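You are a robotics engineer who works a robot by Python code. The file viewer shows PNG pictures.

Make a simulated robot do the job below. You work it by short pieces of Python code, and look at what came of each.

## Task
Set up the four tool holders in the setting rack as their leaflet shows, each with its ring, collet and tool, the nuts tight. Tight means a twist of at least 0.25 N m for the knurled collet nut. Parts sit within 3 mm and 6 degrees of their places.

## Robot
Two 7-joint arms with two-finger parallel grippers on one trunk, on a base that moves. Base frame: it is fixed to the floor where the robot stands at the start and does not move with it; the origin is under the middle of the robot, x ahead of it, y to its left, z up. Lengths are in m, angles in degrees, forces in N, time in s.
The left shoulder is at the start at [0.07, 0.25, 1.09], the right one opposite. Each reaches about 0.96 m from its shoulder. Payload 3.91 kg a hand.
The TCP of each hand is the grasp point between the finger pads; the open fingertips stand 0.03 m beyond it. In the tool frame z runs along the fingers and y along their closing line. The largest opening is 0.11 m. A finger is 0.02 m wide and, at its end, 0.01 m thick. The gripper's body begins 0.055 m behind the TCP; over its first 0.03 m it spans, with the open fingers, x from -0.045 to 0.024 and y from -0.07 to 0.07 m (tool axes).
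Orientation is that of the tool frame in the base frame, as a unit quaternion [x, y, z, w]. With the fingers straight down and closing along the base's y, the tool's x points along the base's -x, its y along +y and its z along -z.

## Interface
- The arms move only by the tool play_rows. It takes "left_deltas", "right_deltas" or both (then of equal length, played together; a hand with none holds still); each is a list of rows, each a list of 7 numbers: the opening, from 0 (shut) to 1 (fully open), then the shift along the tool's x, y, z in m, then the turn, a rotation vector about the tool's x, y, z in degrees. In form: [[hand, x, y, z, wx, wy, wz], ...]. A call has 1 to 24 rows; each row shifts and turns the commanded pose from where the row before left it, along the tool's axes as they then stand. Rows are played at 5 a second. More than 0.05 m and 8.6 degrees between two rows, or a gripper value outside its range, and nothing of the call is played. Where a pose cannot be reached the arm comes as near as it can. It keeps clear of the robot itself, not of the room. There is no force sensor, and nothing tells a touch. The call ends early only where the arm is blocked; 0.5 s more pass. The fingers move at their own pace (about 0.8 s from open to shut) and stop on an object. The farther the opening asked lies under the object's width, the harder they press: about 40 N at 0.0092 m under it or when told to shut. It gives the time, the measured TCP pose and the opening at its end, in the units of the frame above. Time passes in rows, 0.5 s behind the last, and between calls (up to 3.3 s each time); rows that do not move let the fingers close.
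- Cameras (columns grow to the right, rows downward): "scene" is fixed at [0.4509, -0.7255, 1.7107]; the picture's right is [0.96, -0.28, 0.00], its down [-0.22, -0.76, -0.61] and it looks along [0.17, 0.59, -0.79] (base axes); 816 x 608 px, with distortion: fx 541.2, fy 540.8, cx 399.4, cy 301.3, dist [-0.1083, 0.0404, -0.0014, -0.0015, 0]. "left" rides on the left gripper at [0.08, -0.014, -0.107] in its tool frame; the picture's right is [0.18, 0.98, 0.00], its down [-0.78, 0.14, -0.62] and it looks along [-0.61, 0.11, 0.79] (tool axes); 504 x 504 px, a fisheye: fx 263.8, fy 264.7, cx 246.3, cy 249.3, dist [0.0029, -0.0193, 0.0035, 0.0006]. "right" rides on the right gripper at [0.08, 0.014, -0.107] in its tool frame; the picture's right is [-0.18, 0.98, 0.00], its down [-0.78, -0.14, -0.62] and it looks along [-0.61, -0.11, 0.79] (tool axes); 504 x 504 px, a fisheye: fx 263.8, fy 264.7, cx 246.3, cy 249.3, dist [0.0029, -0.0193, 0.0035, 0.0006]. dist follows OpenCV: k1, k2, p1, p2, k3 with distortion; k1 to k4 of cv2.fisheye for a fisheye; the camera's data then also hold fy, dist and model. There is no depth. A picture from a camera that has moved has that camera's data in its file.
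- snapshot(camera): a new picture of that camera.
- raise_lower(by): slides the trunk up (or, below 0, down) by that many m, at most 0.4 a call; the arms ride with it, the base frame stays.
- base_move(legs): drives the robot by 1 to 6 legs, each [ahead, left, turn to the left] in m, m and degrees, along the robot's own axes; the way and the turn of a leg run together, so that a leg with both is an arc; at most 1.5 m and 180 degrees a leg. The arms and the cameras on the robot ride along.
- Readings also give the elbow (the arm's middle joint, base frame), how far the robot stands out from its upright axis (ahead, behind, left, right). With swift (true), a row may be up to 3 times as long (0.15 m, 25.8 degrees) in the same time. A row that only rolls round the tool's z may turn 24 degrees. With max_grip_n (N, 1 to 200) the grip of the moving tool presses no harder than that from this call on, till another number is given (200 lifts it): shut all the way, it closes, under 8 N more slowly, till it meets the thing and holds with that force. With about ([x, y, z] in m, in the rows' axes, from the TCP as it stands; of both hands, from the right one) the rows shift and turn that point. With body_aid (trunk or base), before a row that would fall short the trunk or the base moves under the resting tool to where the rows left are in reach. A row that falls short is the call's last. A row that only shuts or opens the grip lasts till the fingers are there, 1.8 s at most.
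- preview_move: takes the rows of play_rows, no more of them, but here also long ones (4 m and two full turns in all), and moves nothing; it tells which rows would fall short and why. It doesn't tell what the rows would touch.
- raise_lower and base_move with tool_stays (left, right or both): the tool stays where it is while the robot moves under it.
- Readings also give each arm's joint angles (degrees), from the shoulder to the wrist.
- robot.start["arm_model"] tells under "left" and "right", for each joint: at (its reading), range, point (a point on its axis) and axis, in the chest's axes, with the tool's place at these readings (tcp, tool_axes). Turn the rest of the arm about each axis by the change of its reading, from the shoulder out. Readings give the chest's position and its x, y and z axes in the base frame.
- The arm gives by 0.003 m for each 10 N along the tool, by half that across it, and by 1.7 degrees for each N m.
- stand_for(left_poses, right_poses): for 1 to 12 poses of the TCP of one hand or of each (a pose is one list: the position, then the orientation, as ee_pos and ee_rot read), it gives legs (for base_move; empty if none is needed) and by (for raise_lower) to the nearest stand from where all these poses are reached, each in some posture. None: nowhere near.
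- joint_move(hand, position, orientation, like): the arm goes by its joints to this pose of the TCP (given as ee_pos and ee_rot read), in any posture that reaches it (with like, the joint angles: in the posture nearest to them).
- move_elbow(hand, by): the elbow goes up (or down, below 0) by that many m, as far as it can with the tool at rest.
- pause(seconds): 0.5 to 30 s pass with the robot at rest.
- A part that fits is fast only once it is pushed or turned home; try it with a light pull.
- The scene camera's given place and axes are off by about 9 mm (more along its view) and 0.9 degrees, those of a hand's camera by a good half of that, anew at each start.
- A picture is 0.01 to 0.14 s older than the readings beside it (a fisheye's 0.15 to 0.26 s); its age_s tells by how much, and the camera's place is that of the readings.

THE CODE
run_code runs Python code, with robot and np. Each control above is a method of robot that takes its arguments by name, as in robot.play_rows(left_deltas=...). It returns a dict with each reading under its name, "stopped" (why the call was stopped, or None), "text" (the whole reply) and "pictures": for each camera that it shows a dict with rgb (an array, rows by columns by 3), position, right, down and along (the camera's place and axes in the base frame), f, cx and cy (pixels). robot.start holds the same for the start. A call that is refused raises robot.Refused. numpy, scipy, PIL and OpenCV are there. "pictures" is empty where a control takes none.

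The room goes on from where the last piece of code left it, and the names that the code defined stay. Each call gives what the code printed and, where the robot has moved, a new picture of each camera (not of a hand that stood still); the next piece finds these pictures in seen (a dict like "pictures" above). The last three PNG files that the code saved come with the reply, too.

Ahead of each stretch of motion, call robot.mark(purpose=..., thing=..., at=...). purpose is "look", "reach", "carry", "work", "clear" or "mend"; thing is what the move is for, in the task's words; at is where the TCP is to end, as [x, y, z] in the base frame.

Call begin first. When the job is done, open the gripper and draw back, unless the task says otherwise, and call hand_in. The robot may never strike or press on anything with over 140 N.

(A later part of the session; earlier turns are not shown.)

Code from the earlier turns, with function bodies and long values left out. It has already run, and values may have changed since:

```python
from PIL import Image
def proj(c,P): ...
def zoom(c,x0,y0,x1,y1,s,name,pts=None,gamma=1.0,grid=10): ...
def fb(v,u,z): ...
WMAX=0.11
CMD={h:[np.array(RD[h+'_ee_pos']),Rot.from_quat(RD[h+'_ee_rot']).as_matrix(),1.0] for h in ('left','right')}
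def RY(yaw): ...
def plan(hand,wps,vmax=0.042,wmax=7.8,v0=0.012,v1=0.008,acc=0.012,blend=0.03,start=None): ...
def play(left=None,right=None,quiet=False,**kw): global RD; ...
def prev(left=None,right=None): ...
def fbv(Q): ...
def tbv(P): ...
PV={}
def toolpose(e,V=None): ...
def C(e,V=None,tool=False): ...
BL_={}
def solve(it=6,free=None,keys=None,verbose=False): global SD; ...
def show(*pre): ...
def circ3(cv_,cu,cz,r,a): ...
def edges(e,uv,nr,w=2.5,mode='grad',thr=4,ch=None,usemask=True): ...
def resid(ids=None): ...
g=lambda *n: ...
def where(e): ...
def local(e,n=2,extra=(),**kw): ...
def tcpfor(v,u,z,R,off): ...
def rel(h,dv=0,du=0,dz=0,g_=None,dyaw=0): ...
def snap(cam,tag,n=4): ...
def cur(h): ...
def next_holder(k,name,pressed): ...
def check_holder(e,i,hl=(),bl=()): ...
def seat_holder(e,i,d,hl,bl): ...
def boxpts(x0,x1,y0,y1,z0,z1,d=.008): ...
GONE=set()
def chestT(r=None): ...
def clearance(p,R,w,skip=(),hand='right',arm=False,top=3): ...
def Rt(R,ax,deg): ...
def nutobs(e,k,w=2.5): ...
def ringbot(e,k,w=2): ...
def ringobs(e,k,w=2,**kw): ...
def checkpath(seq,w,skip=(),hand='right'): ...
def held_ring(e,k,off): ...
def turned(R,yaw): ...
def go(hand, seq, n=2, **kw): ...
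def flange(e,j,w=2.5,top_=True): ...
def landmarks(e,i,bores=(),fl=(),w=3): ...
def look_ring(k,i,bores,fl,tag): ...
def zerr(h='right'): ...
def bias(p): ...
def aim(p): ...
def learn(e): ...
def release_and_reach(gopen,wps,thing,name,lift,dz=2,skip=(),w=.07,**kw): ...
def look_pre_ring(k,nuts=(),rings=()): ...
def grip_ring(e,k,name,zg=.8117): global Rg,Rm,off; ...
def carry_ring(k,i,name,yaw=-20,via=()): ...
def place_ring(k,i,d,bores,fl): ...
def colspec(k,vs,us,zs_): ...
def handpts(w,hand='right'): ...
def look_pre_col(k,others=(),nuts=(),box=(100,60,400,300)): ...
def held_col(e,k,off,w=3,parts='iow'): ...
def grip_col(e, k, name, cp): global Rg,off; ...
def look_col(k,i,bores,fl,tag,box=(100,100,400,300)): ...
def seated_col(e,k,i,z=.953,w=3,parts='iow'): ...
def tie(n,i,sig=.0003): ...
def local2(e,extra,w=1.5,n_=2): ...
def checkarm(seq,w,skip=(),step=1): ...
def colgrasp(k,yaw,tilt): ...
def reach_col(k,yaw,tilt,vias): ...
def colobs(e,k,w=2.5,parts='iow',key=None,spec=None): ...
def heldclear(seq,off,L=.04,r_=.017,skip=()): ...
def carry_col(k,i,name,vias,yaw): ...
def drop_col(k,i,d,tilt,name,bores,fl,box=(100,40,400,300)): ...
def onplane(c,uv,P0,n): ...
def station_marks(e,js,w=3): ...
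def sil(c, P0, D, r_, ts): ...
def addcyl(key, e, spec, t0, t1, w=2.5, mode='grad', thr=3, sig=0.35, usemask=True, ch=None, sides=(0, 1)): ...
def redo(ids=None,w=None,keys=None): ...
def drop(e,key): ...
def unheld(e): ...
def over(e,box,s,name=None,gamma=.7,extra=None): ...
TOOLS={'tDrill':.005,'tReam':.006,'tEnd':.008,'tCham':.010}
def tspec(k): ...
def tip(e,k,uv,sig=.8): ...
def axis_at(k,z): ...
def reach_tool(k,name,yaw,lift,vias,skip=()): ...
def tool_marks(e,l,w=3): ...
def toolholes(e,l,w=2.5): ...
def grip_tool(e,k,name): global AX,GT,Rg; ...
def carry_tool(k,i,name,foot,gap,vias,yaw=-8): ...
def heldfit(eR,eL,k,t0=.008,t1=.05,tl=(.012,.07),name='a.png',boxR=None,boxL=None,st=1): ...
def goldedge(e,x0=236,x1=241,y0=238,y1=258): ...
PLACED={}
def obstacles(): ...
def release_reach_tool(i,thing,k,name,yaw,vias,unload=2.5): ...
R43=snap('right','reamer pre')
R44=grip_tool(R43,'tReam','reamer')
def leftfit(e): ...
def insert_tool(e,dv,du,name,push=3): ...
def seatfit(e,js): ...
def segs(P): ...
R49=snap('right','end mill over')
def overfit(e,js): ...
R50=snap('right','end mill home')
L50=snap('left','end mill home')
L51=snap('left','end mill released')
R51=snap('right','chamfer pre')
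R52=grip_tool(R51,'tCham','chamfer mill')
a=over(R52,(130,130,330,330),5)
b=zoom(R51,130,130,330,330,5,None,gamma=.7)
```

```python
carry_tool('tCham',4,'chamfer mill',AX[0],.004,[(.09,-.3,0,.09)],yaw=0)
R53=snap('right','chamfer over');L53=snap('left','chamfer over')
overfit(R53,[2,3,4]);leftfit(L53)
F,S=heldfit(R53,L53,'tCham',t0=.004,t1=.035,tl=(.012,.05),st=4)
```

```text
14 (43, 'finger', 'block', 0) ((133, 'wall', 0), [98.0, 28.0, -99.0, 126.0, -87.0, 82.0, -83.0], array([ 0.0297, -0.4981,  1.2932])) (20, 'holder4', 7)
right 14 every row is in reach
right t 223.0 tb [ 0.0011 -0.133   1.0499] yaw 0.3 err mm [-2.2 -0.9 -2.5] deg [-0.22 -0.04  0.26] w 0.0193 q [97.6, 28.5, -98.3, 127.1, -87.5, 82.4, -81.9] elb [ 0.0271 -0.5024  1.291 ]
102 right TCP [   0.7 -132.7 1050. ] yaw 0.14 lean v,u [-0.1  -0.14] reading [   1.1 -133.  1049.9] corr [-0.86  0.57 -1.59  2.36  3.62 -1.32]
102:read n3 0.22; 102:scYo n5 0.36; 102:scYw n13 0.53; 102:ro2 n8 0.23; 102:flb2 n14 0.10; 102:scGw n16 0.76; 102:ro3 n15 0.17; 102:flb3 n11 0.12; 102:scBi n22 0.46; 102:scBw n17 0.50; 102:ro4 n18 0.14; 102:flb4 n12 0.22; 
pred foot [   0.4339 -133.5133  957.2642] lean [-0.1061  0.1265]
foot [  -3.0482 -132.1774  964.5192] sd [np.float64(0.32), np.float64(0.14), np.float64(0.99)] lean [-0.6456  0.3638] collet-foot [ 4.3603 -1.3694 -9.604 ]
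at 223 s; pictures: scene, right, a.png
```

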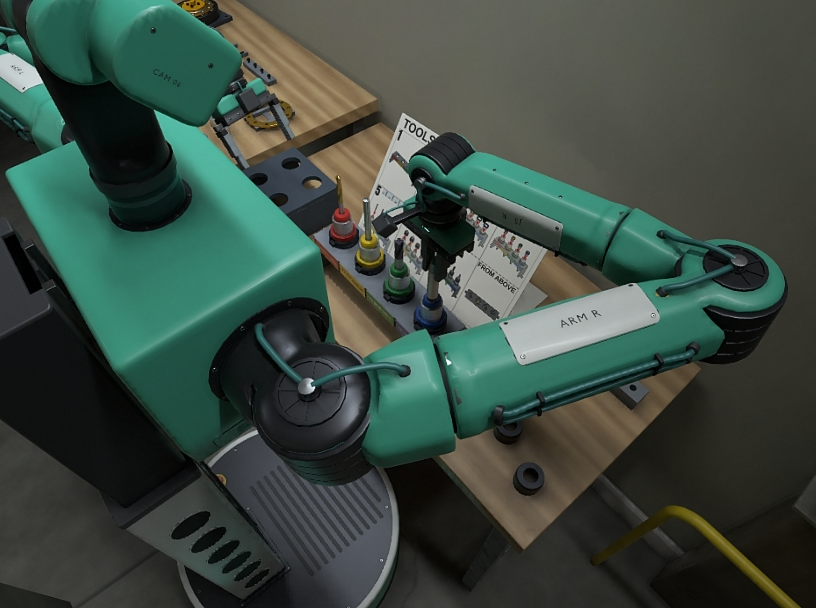

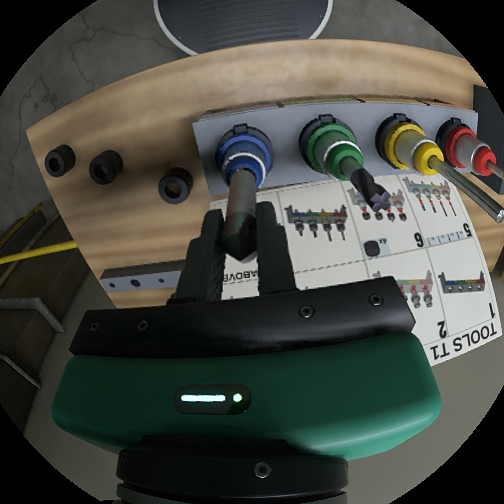

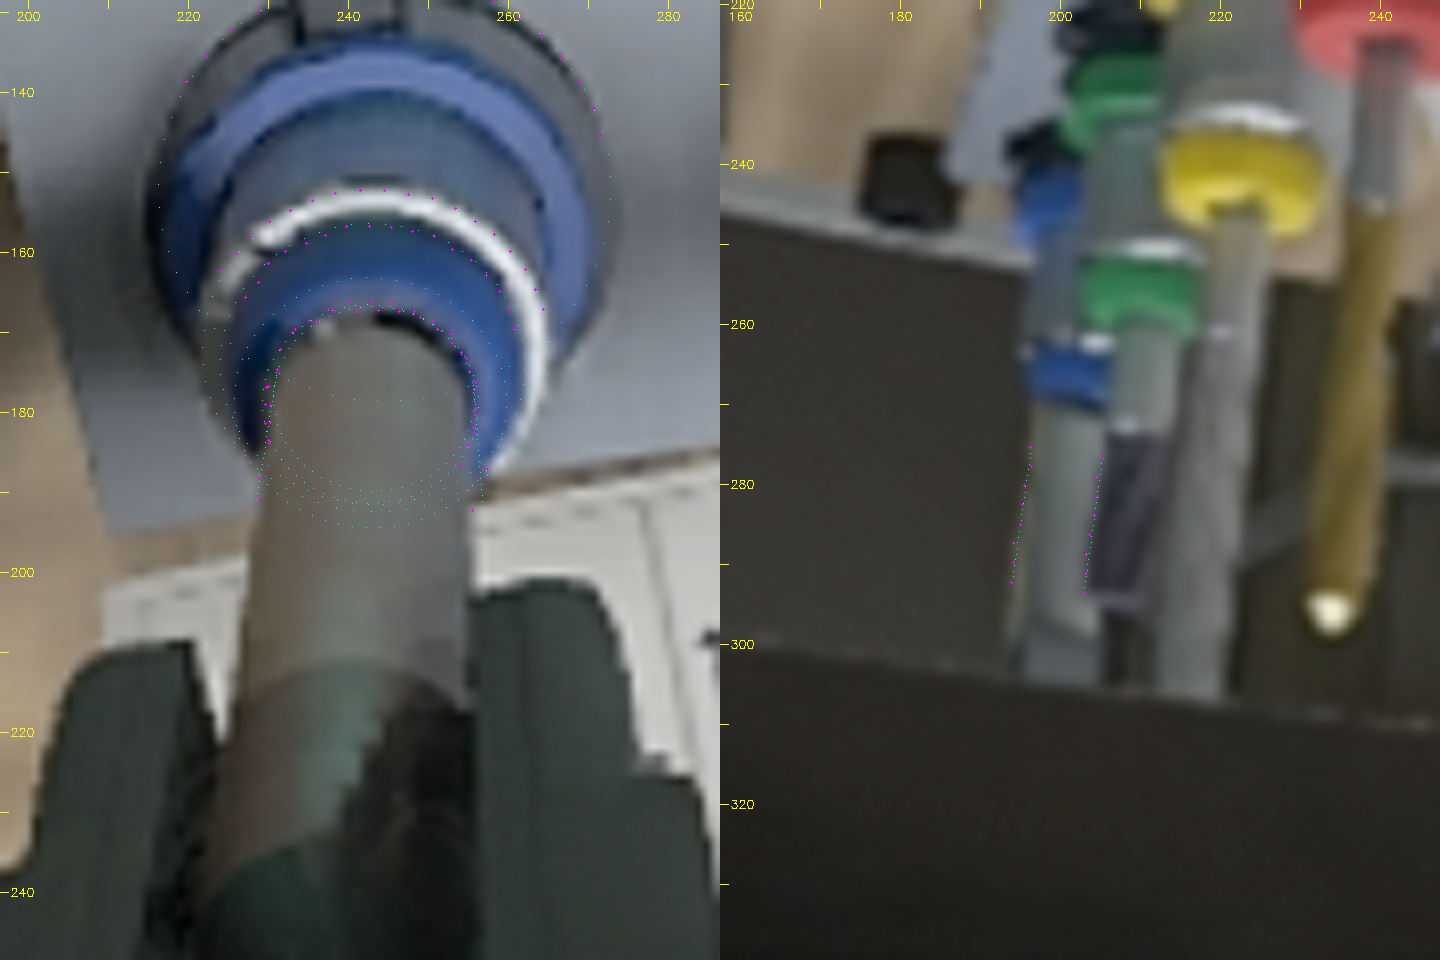

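```python
p,R=toolpose(R53);A=tbv(p+R@AX[0])[0];B=tbv(p+R@AX[1])[0];D=(B-A)/np.linalg.norm(B-A)
ims=[]
for e in (R53,L53):
    c=C(e);S_,_=sil(c,A,D,PV['tCham_r'],np.linspace(.003,.06,25));pts=np.vstack([proj(c,fbv(s)) for s in S_]+[proj(c,fbv(circ3(*(A+D*.003),PV['tCham_r'],np.linspace(0,6.28,40))))])
    m=proj(c,fbv(A))[0].astype(int);ims.append(zoom(e,m[0]-35,m[1]-35,m[0]+35,m[1]+55,11,None,pts=pts,gamma=.7))
Image.fromarray(np.hstack(ims)).save('a.png');print(np.array(g('scB_v','scB_u','scB_z'))-A,g('hole4_v','hole4_u'))
```

```text
[ 0.0009 -0.     -0.0023] [np.float64(0.0008208672528044448), np.float64(-0.1330644951566854)]
at 223 s; pictures: a.png
```

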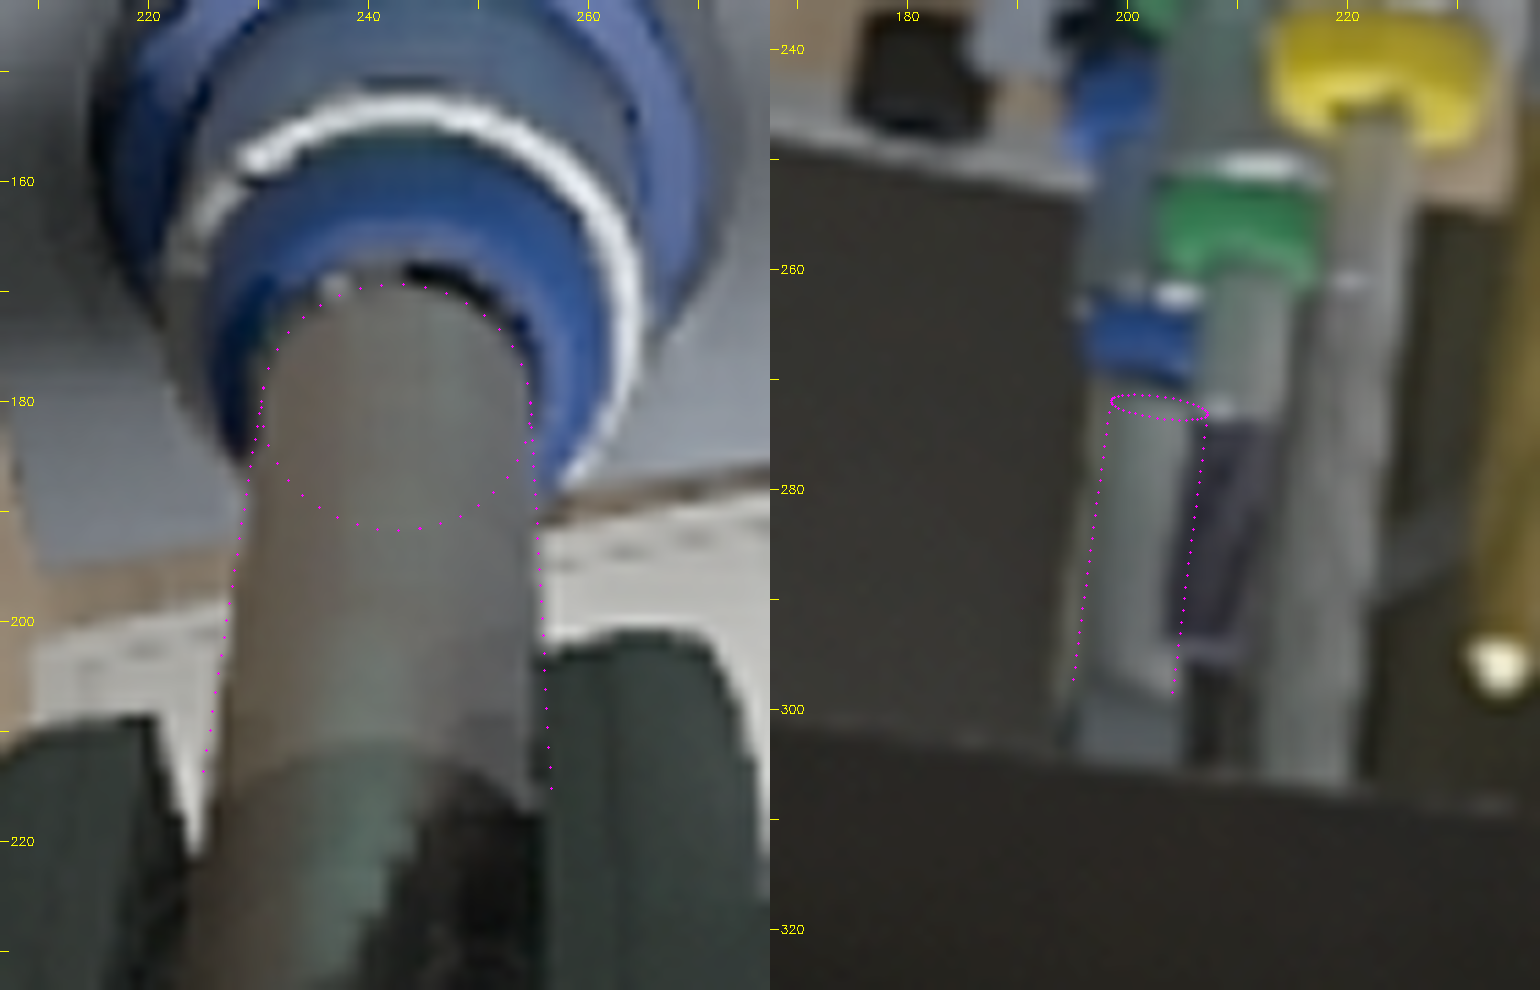

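```python
learn(R53)
insert_tool(R53,.8,.1,'chamfer mill')
R54=snap('right','chamfer home');L54=snap('left','chamfer home')
PLACED[4]=(.010,1.014)
seatfit(R54,[2,3,4])
a=zoom(R54,170,90,330,290,5,None,gamma=.7);b=zoom(L54,180,190,280,315,8,None,gamma=.7)
Image.fromarray(np.hstack([a,b])).save('a.png')
```

```text
bias [-2.6 -0.6 -2.3]
way 46.864151987805805 z0 -2.4675138938721197
right t 224.7 tb [ 0.0029 -0.1331  1.0344] yaw 0.3 err mm [-1.2 -1.1 -1. ] deg [-0.25  0.07  0.26] w 0.0193 q [96.1, 28.4, -99.6, 126.8, -89.8, 81.6, -81.9] elb [ 0.0337 -0.5004  1.2815]
zerr -0.9675138938722849
right t 227.0 tb [ 0.002  -0.1342  1.003 ] yaw 0.3 err mm [-2.1 -2.3  0.5] deg [-0.09 -0.13  0.26] w 0.0193 q [93.1, 28.1, -102.2, 126.3, -94.4, 79.8, -81.6] elb [ 0.033  -0.4956  1.2613]
zerr 0.4966380939335213
104 right TCP [   2.4 -133.  1002.4] yaw 0.14 lean v,u [ 0.04 -0.  ] reading [   2.  -134.2 1003. ] corr [-0.1   0.55 -0.32  2.11  1.07 -0.48]
foot [   2.3387 -133.5747  909.5999] tip [   1.8938 -133.5924 1011.7274]
at 227 s; pictures: scene, right, a.png
```

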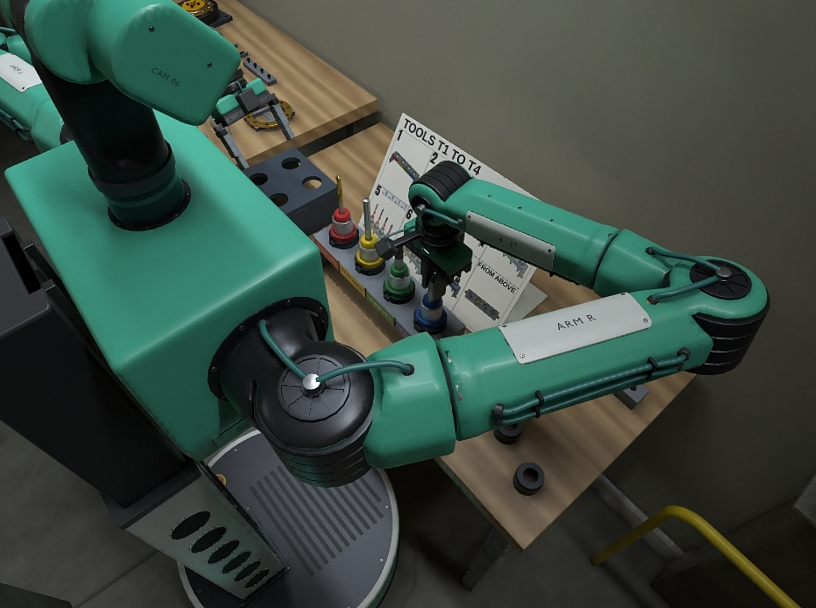

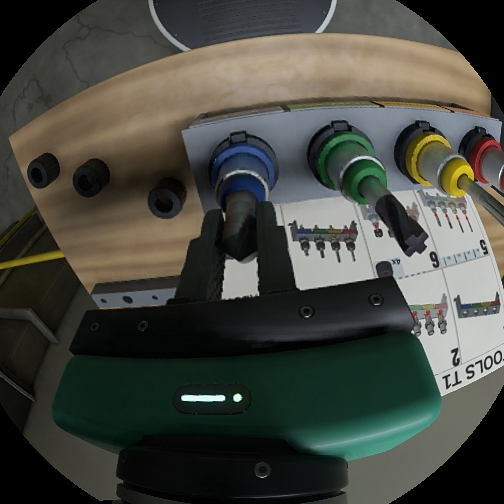

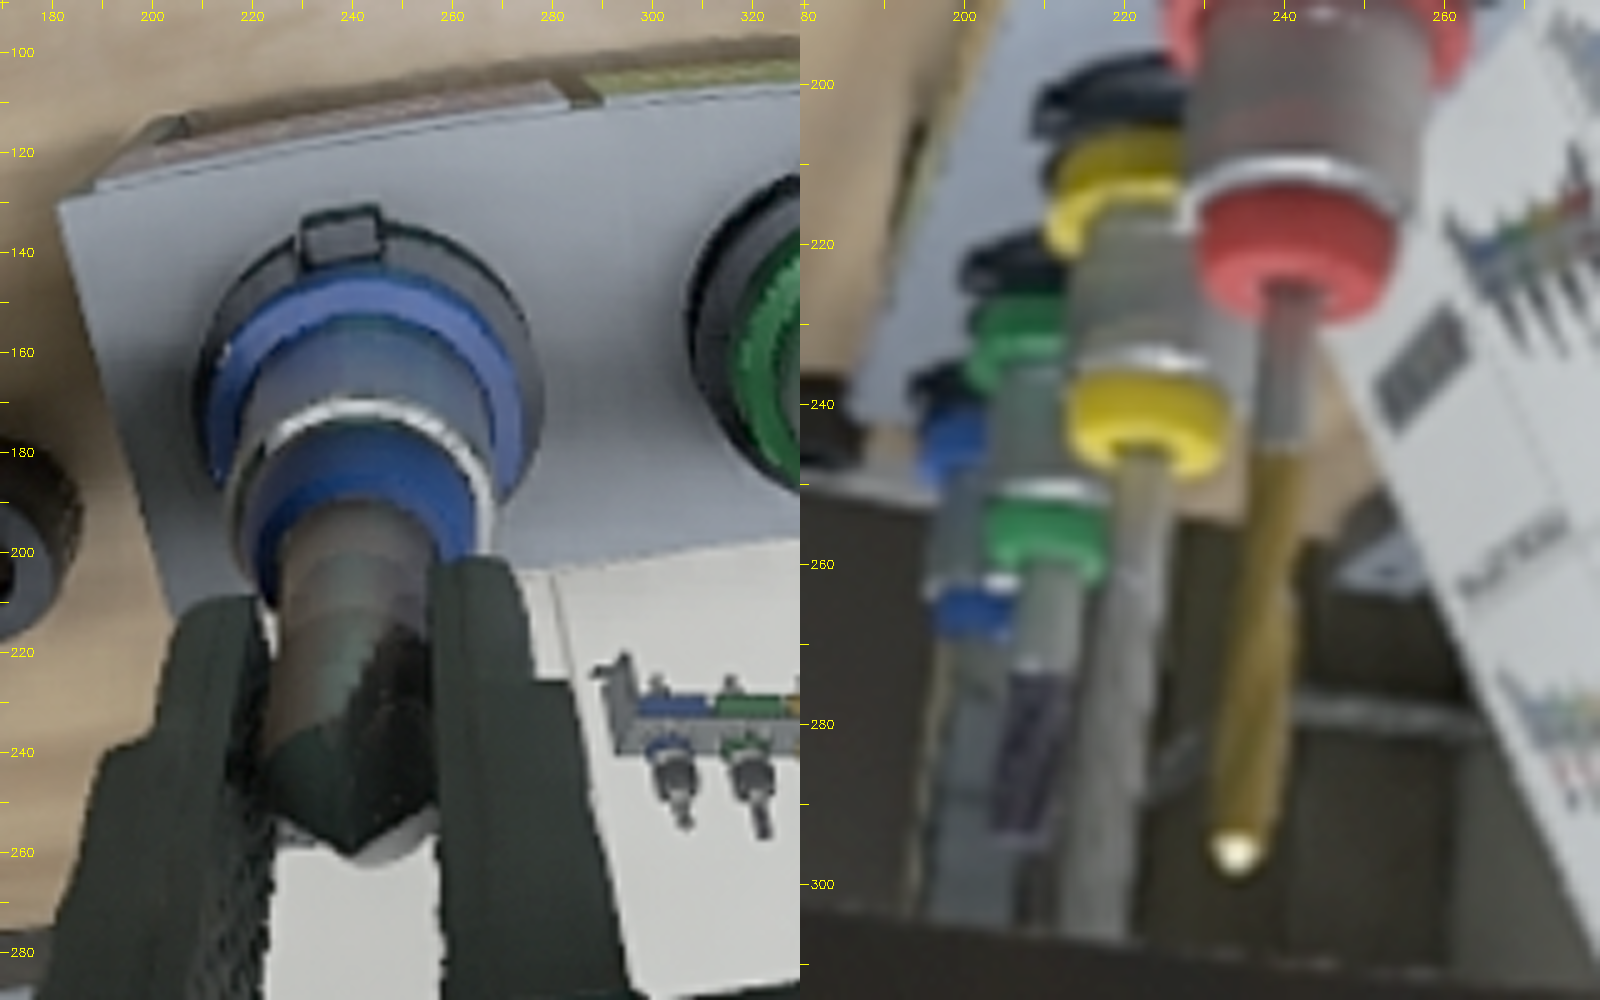

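```python
show('nut');print(g('znut','rnuto','rnuti','rct','rcw','zh'))
for e in (R53,R54):
    for n in ('nut1','nut2','nut3'): nutobs(e,n,2.5)
for e in (R52,R43,R44): nutobs(e,'nut4',2.5)
fr=[f'nut{i}_{a}' for i in (1,2,3,4) for a in 'vu']+['znut','rnuto','rnuti']
ks=[k for k in BL_ if k[1].startswith('nut')]
solve(4,free=set(fr),keys=ks);show('nut');print(g('znut','rnuto','rnuti'))
a=over(R54,(15,140,205,235),7,gamma=.5);b=over(R52,(285,215,380,310),7,gamma=.5);b2=over(R44,(335,175,430,270),7,gamma=.5)
Image.fromarray(np.vstack([a,np.hstack([b,b2])])).save('a.png')
G=fb(*g('nut1_v','nut1_u'),PV['znut']-.019+.03)
for yaw in (-60,-45,-30,-15,0,15,30,45,60,70): print(yaw,clearance(G,RY(yaw),.072,skip=('nut1',),arm=True))
```

```text
nut1_v=54.62(0.00) nut1_u=-252.77(0.00) nut2_v=-5.43(0.00) nut2_u=-358.28(0.00) nut3_v=-46.27(0.00) nut3_u=-445.94(0.00) nut4_v=320.57(0.00) nut4_u=-339.16(0.00)
[np.float64(0.8132110167477274), np.float64(0.0230346418321001), np.float64(0.0130840090217006), np.float64(0.014181678958529412), np.float64(0.01652209479897322), np.float64(0.9418193794262336)]
nut1_v=54.62(0.04) nut1_u=-252.66(0.04) nut2_v=-5.47(0.05) nut2_u=-358.31(0.05) nut3_v=-46.01(0.11) nut3_u=-445.29(0.12) nut4_v=320.57(0.04) nut4_u=-339.08(0.04)
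[np.float64(0.8129833079097745), np.float64(0.0230623788973922), np.float64(0.01309066595923142)]
-60 ([(0, 'cam', 'holder4'), (11, 'cam', 'tool4'), (13, 'finger', 'leaflet')], [73.0, 43.0, -108.0, 114.0, -114.0, 69.0, -42.0], np.float64(0.0))
-45 ([(0, 'cam', 'holder4'), (8, 'cam', 'tool4'), (14, 'finger', 'leaflet')], [75.0, 42.0, -110.0, 114.0, -114.0, 68.0, -57.0], np.float64(0.0))
-30 ([(13, 'finger', 'leaflet'), (14, 'body', 'rack'), (18, 'cam', 'holder4')], [77.0, 42.0, -112.0, 114.0, -113.0, 66.0, -71.0], np.float64(0.0))
-15 ([(2, 'body', 'rack'), (15, 'finger', 'rack'), (20, 'finger', 'leaflet')], [78.0, 41.0, -114.0, 114.0, -113.0, 65.0, -85.0], np.float64(0.0))
0 ([(6, 'body', 'rack'), (14, 'finger', 'rack'), (30, 'finger', 'leaflet')], [80.0, 41.0, -116.0, 114.0, -112.0, 64.0, -100.0], np.float64(0.0))
15 ([(5, 'body', 'rack'), (13, 'finger', 'rack'), (39, 'finger', 'leaflet')], [81.0, 40.0, -118.0, 114.0, -112.0, 63.0, -114.0], np.float64(0.0))
30 ([(2, 'body', 'rack'), (15, 'finger', 'rack'), (44, 'body', 'holder4')], [83.0, 39.0, -120.0, 114.0, -111.0, 61.0, -129.0], np.float64(0.0))
45 ([(7, 'body', 'rack'), (22, 'finger', 'rack'), (40, 'body', 'holder4')], [84.0, 39.0, -122.0, 114.0, -110.0, 60.0, -143.0], np.float64(0.0))
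60 ([(10, 'body', 'rack'), (31, 'finger', 'rack'), (44, 'body', 'holder4')], [86.0, 38.0, -124.0, 114.0, -110.0, 58.0, -157.0], np.float64(0.0))
70 ([(13, 'body', 'rack'), (39, 'finger', 'rack'), (42, 'body', 'leaflet')], [87.0, 37.0, -125.0, 114.0, -110.0, 57.0, -167.0], np.float64(0.0))
at 227 s; pictures: a.png
```

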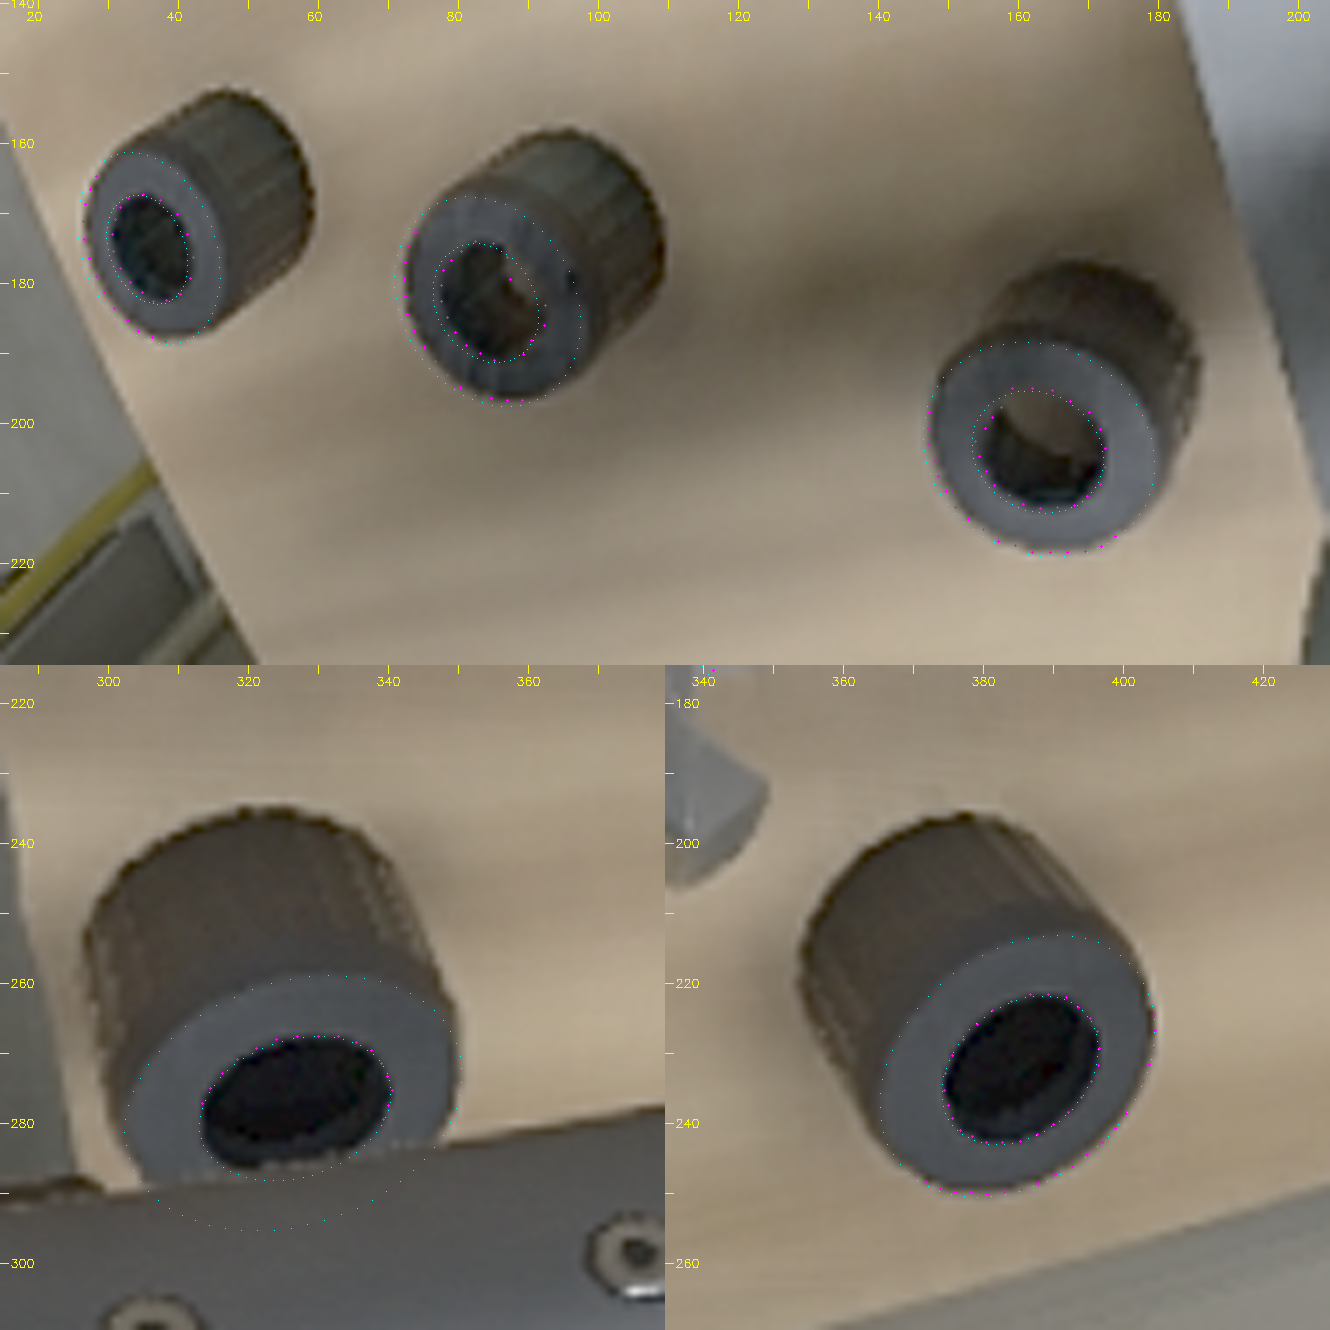

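```python
DN=.0495
def release_reach(thing,name,gopen,lift,wps,first=None,skip=(),w=.072,unload=2.5,mincl=8,vmax=.048):
    c=cur('right');R=CMD['right'][1];g0=CMD['right'][2]
    first=first or [rel('right',dz=unload*.6,g_=(g0+gopen)/2),rel('right',dz=unload,g_=gopen),rel('right',dz=unload+2,g_=gopen)]
    seq=plan('right',[(fb(c[0],c[1],lift),R,gopen,.02)]+wps,vmax=vmax,wmax=8.3,v0=.01,v1=.005,acc=.013,start=first[-1])
    cl=[clearance(p,R_,max(g_*WMAX,.02),skip=skip,top=1)[0] for p,R_,g_ in seq];ca=checkarm(seq,.04);print(len(seq),[c_[0] for c_ in cl],min(cl),ca);prev(right=(first+seq)[-24:] if len(first+seq)<=24 else (first+seq)[1::2])
    return first,seq,min(cl),ca
gN=.072/WMAX
G=aim(fb(*g('nut1_v','nut1_u'),PV['znut']-.019+.03))
first,seq,cl,ca=release_reach('chamfer mill','nut',.4,1.065,[(G+[0,0,.2],RY(55),gN,.06),(G+[0,0,.1],RY(65),gN,.03),(G,RY(65),gN)],skip=('nut1',))
assert cl[0]>=8 and ca[0][0]>15
c=cur('right');robot.mark(purpose='clear',thing='chamfer mill',at=list(fb(c[0],c[1],1.065)));play(right=first,quiet=True)
robot.mark(purpose='reach',thing='collet nut',at=list(G));go('right',seq)
L55=snap('left','chamfer released');R55=snap('right','nut1 pre')
nutobs(R55,'nut1',3);nutobs(R55,'nut2',3);local(R55,w=1.5);where(R55);resid([R55['id']])
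a=over(R55,(140,130,340,330),5,gamma=.55);b=zoom(L55,180,190,280,315,8,None,gamma=.7)
Image.fromarray(np.hstack([a,b])).save('a.png')
```

```text
15 [11, 11, 17, 13, 7, 18, 32, 43, 55, 62, 42, 34, 31, 19, 11] (7, 'finger', 'tool4') ((68, 'tool4', 14), [77.0, 41.0, -113.0, 113.0, -113.0, 66.0, -166.0], array([-0.0245, -0.5772,  1.1717]))
right 18 every row is in reach
Traceback (most recent call last):
  File "code119", line 11, in <module>
    assert cl[0]>=8 and ca[0][0]>15
           ^^^^^^^^^^^^^^^^^^^^^^^^
AssertionError
at 227 s; pictures: scene
```

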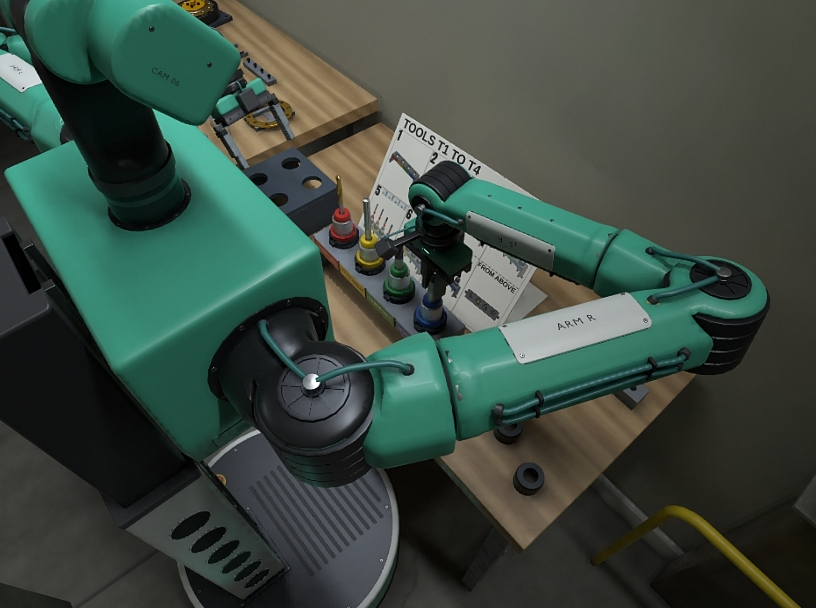

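```python
first,seq,cl,ca=release_reach('chamfer mill','nut',.4,1.075,[(G+[0,0,.235],RY(52),gN,.06),(G+[0,0,.1],RY(62),gN,.03),(G,RY(62),gN)],skip=('nut1',))
assert cl[0]>=8 and ca[0][0]>15
c=cur('right');robot.mark(purpose='clear',thing='chamfer mill',at=list(fb(c[0],c[1],1.075)));play(right=first,quiet=True)
robot.mark(purpose='reach',thing='collet nut',at=list(G));go('right',seq)
L55=snap('left','chamfer released');R55=snap('right','nut1 pre')
nutobs(R55,'nut1',3);nutobs(R55,'nut2',3);local(R55,w=1.5);where(R55);resid([R55['id']])
a=over(R55,(140,130,340,330),5,gamma=.55);b=zoom(L55,180,190,280,315,8,None,gamma=.7)
Image.fromarray(np.hstack([a,b])).save('a.png')
```

```text
16 [11, 11, 27, 28, 26, 27, 37, 47, 57, 67, 59, 38, 31, 28, 16, 10] (10, 'body', 'rack') ((68, 'tool4', 15), [76.0, 42.0, -111.0, 113.0, -113.0, 67.0, -163.0], array([-0.0272, -0.5789,  1.1667]))
right 19 every row is in reach
right t 231.8 tb [ 0.0543 -0.2541  0.8235] yaw 62.2 err mm [-1.7 -2.7 -1.3] deg [-0.09 -0.24  0.24] w 0.0725 q [77.3, 42.1, -112.7, 114.6, -113.6, 66.6, -162.5] elb [-0.0291 -0.5815  1.1686]
107 right TCP [  53.5 -253.4  823.7] yaw 62.59 lean v,u [ 0.13 -0.12] reading [  54.3 -254.1  823.5] corr [-2.17  0.4  -0.99 -0.3   1.36  5.67]
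107:read n3 0.46; 107:nut1o n21 0.16; 107:nut1i n48 0.20; 107:nut2i n13 0.46;
at 232 s; pictures: scene, right, a.png
```

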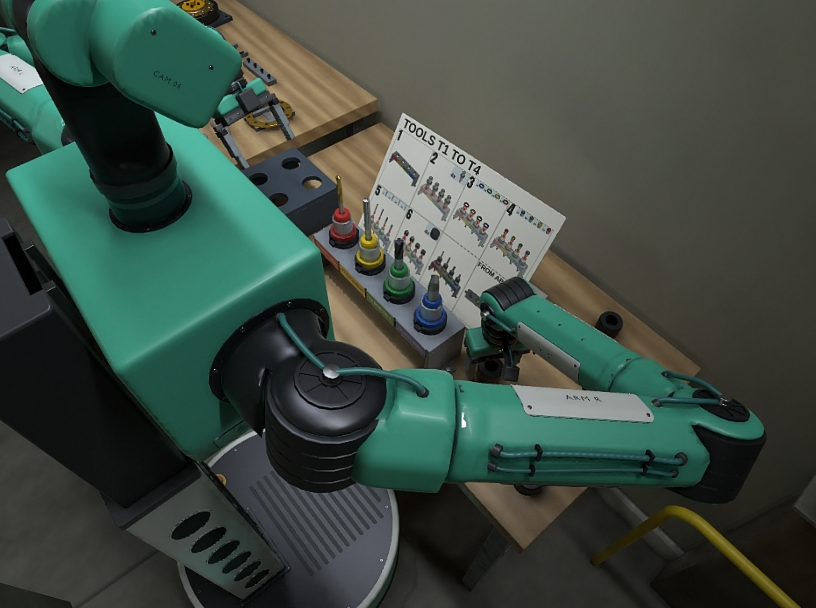

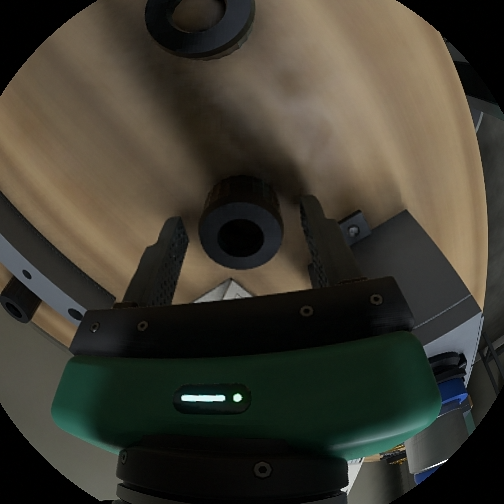

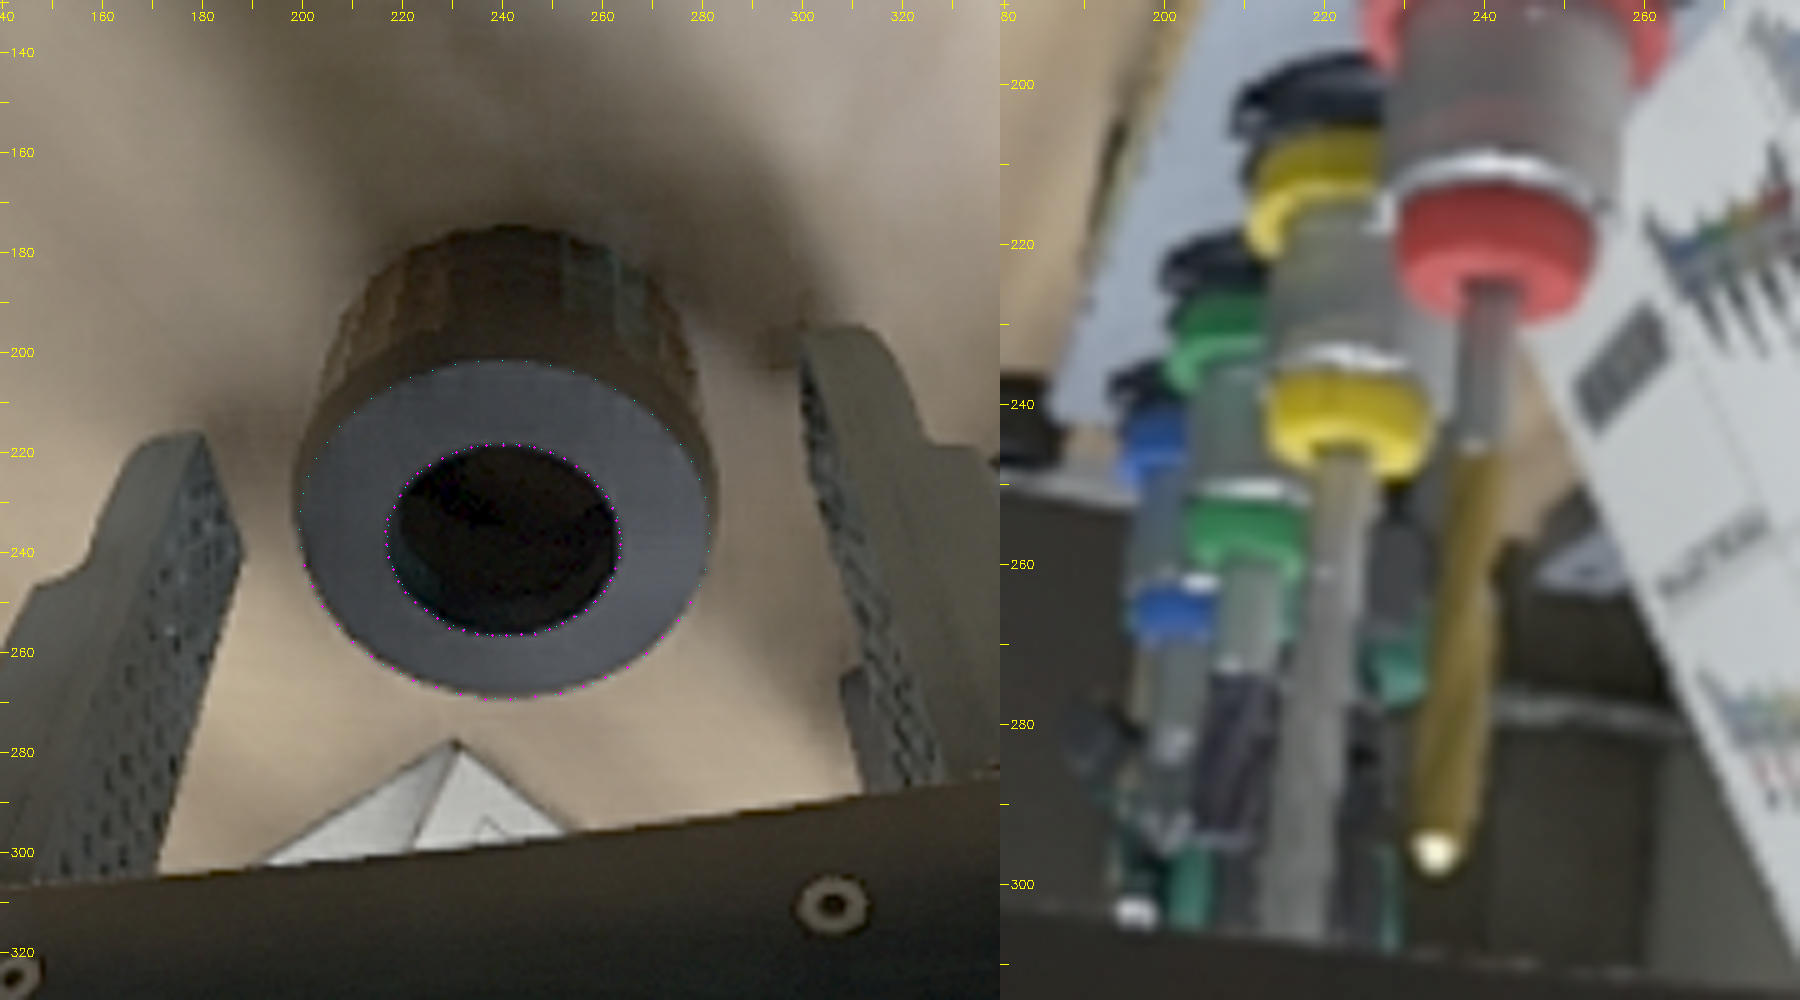

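```python
learn(R55)
def nut_in_tool(e,n):
    p,R=toolpose(e);return R.T@(fb(*g(n+'_v',n+'_u','znut'))-p),R.T@np.array([0,0,1.])
o,up=nut_in_tool(R55,'nut1');print(o*1000,up)
Rm=toolpose(R55)[1];dP=Rm@np.array([o[0],o[1]+.0004,0]);P=CMD['right'][0]+dP;Rg=CMD['right'][1];GT=(DN-.011)/WMAX
robot.mark(purpose='reach',thing='collet nut',at=list(toolpose(R55)[0]+dP))
r=play(right=[(P,Rg,gN-.04),(P,Rg,gN-.12),(P,Rg,DN/WMAX),(P,Rg,GT),(P,Rg,GT),(P,Rg,GT)])
R56=snap('right','nut1 gripped')
def heldnut(e,guess,up,name='a.png',w=3):
    # fit the held nut's top face in the tool frame; guess: centre of the top face
    c=C(e,tool=True);a_=np.cross([0,1.,0],up);a_/=np.linalg.norm(a_);b_=np.cross(up,a_);x=np.array(guess,float)
    def ring(x,r_,an): return x+r_*(np.outer(np.cos(an),a_)+np.outer(np.sin(an),b_))
    an=np.linspace(0,2*np.pi,60,endpoint=False)
    for it in range(3):
        obs=[]
        for r_,ch,mode,thr in ((PV['rnuti'],(-.6,0,1),'+',2.0),(PV['rnuto'],None,'grad',2.5)):
            uv=proj(c,ring(x,r_,an));t=proj(c,ring(x,r_,an+.01))-uv;o_=proj(c,ring(x,r_*1.01,an))-uv;nr=np.c_[t[:,1],-t[:,0]];nr/=np.linalg.norm(nr,axis=1)[:,None];nr*=np.sign((nr*o_).sum(1))[:,None]
            pt,ok=edges(e,uv,nr,w if it==0 else 1.5,mode,thr,ch,False);obs.append((r_,an[ok],pt[ok],nr[ok]))
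        from scipy.optimize import least_squares
        f=lambda y:np.r_[np.concatenate([((proj(c,ring(y,r_,a))-pt)*nr).sum(1) for r_,a,pt,nr in obs])/.35,((y-guess)@up)/.0004]
        s=least_squares(f,x,loss='cauchy',x_scale=.001);x=s.x
    pts=np.vstack([proj(c,ring(x,r_,an)) for r_ in (PV['rnuti'],PV['rnuto'])]);m=proj(c,x[None])[0].astype(int)
    if name: zoom(e,m[0]-70,m[1]-80,m[0]+70,m[1]+60,7,name,pts=pts,gamma=.55)
    print('nut top in tool',x*1000,'n',[len(o_[1]) for o_ in obs],'rms',np.sqrt(np.median(s.fun**2))*1.48*.35);return x
NT=heldnut(R56,[0,-.0004,o[2]],up);UP=up;GONE.add('nut1')
```

```text
bias [-2.5 -2.1 -1. ]
[-1.2159 -0.6432 10.7541] [ 0.0009 -0.0029 -1.    ]
right t 233.2 tb [ 0.0557 -0.2518  0.8236] yaw 62.2 err mm [-1.1 -1.5 -1.2] deg [-0.17 -0.15  0.15] w 0.0494 q [77.3, 41.8, -112.6, 114.3, -113.3, 66.7, -162.6] elb [-0.0288 -0.5791  1.1711]
nut top in tool [ 0.1956 -0.8026 10.9464] n [60, 49] rms 0.22094150474535124
at 233 s; pictures: scene, right, a.png
```

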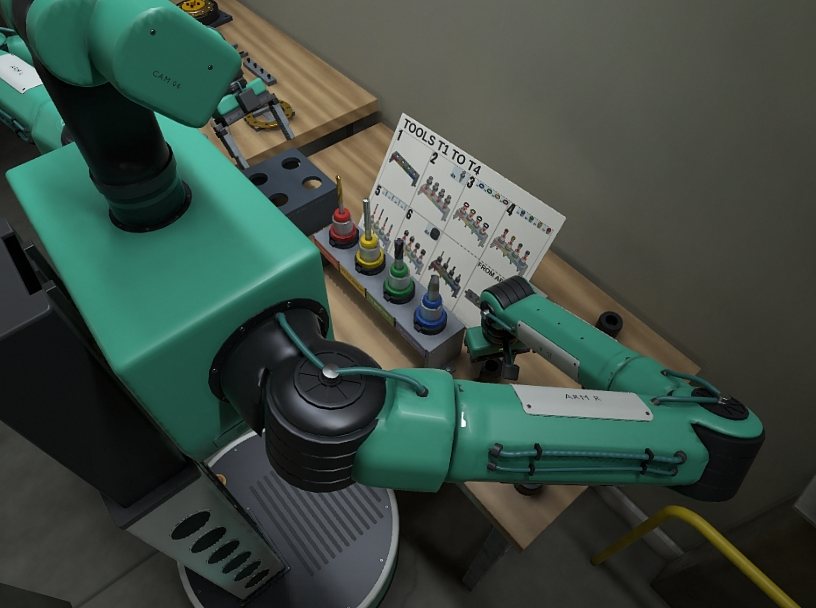

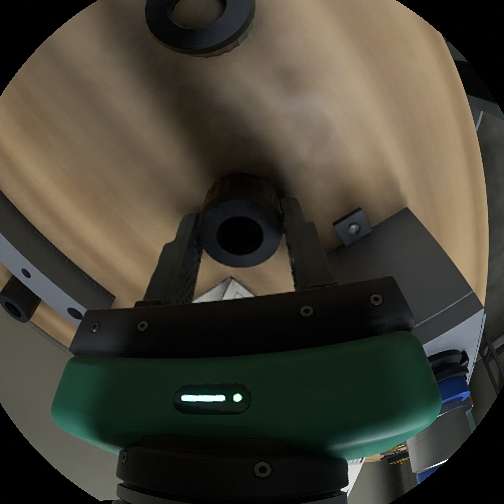

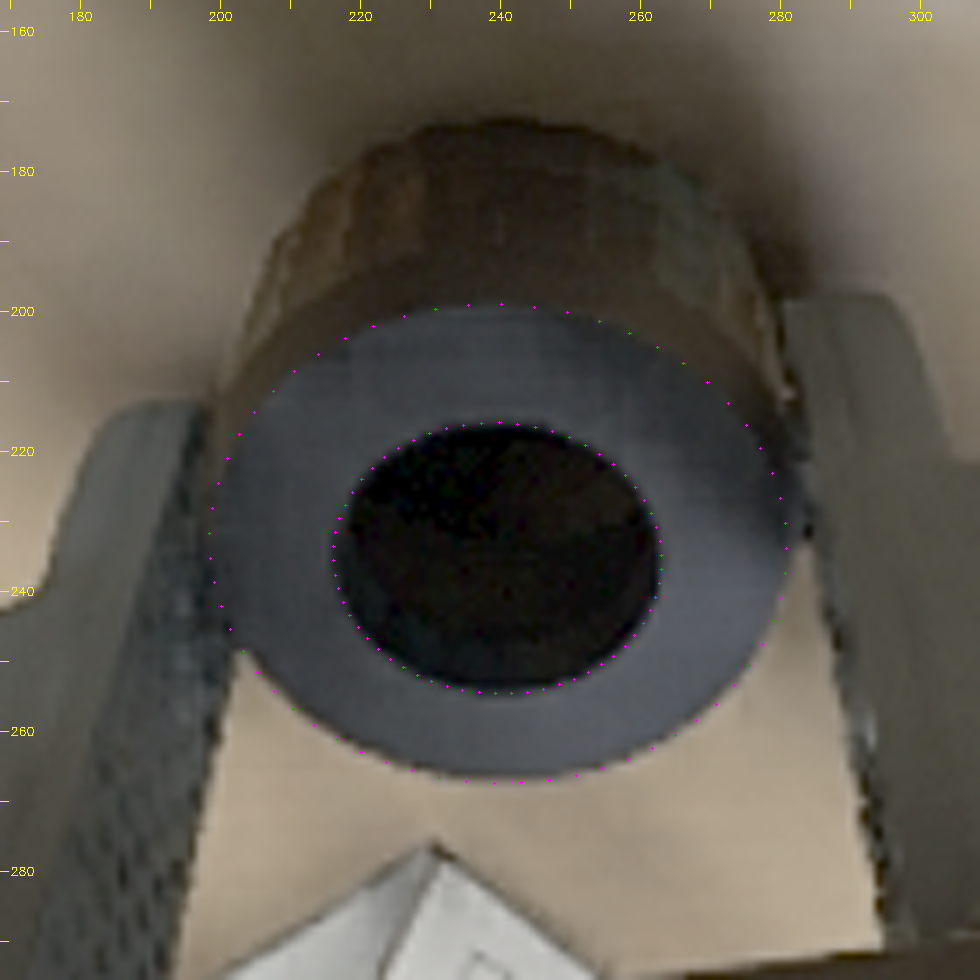

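```python
HN=.0325
def stn(i): return np.array(g(f'hole{i}_v',f'hole{i}_u'))
def nutpath_check(seq,NT,UP,skip=()):
    ob=obstacles();out=[];a_=np.cross([0,1.,0],UP);a_/=np.linalg.norm(a_);b_=np.cross(UP,a_);an=np.linspace(0,6.28,30)
    Q0=np.vstack([NT-UP*h+r_*(np.outer(np.cos(an),a_)+np.outer(np.sin(an),b_)) for h in (0,HN/2,HN) for r_ in (.025,.02)])
    for p,R,_ in seq:
        Q=tbv(p+Q0@R.T);out.append(min((round(f(Q).min()*1000),n) for n,f in ob.items() if n not in skip))
    return out
c=cur('right');Rp_=turned(Rg,80)
E=aim(tcpfor(*stn(4),1.016,Rp_,NT));zt_=E[2]+.055
wps=[(fb(c[0],c[1],c[2]+.12),Rg,GT,.05),(fb(c[0]-.01,c[1]+.015,zt_),turned(Rg,72),GT,.06),(np.r_[E[:2],zt_],Rp_,GT,.02),(E,Rp_,GT)]
seq=plan('right',wps,vmax=.049,v0=.006,v1=.004,acc=.012)
cl=checkpath(seq,.05);ca=checkarm(seq,.05);ch=nutpath_check(seq,NT,UP);print(len(seq),cl,ca,ch);prev(right=seq)
assert cl[0]>=8 and ca[0][0]>=10 and min(ch)[0]>=8
robot.mark(purpose='carry',thing='collet nut',at=list(E-[0,0,.055]));go('right',seq)
R57=snap('right','nut1 over');L57=snap('left','nut1 over')
a=zoom(R57,140,90,340,290,5,None,gamma=.55);b=zoom(L57,170,200,270,325,8,None,gamma=.7)
Image.fromarray(np.hstack([a,b])).save('a.png')
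```

```text
12 (14, 'finger', 'tool4', 10) ((68, 'tool4', 0), [96.0, 28.0, -100.0, 126.0, -90.0, 81.0, -162.0], array([ 0.0322, -0.4967,  1.2775])) [(29, 'leaflet'), (37, 'leaflet'), (41, 'rack'), (41, 'rack'), (62, 'rack'), (76, 'holder4'), (67, 'tool4'), (33, 'tool4'), (26, 'tool4'), (8, 'tool4'), (8, 'tool4'), (8, 'tool4')]
right 12 every row is in reach
right t 236.3 tb [-0.0001 -0.1334  1.0285] yaw 80.2 err mm [-2.3 -1.3 -0.5] deg [ 0.03 -0.32  0.17] w 0.0494 q [96.0, 28.4, -99.8, 127.4, -90.4, 81.4, -161.3] elb [ 0.0309 -0.4985  1.2755]
at 236 s; pictures: scene, right, a.png
```

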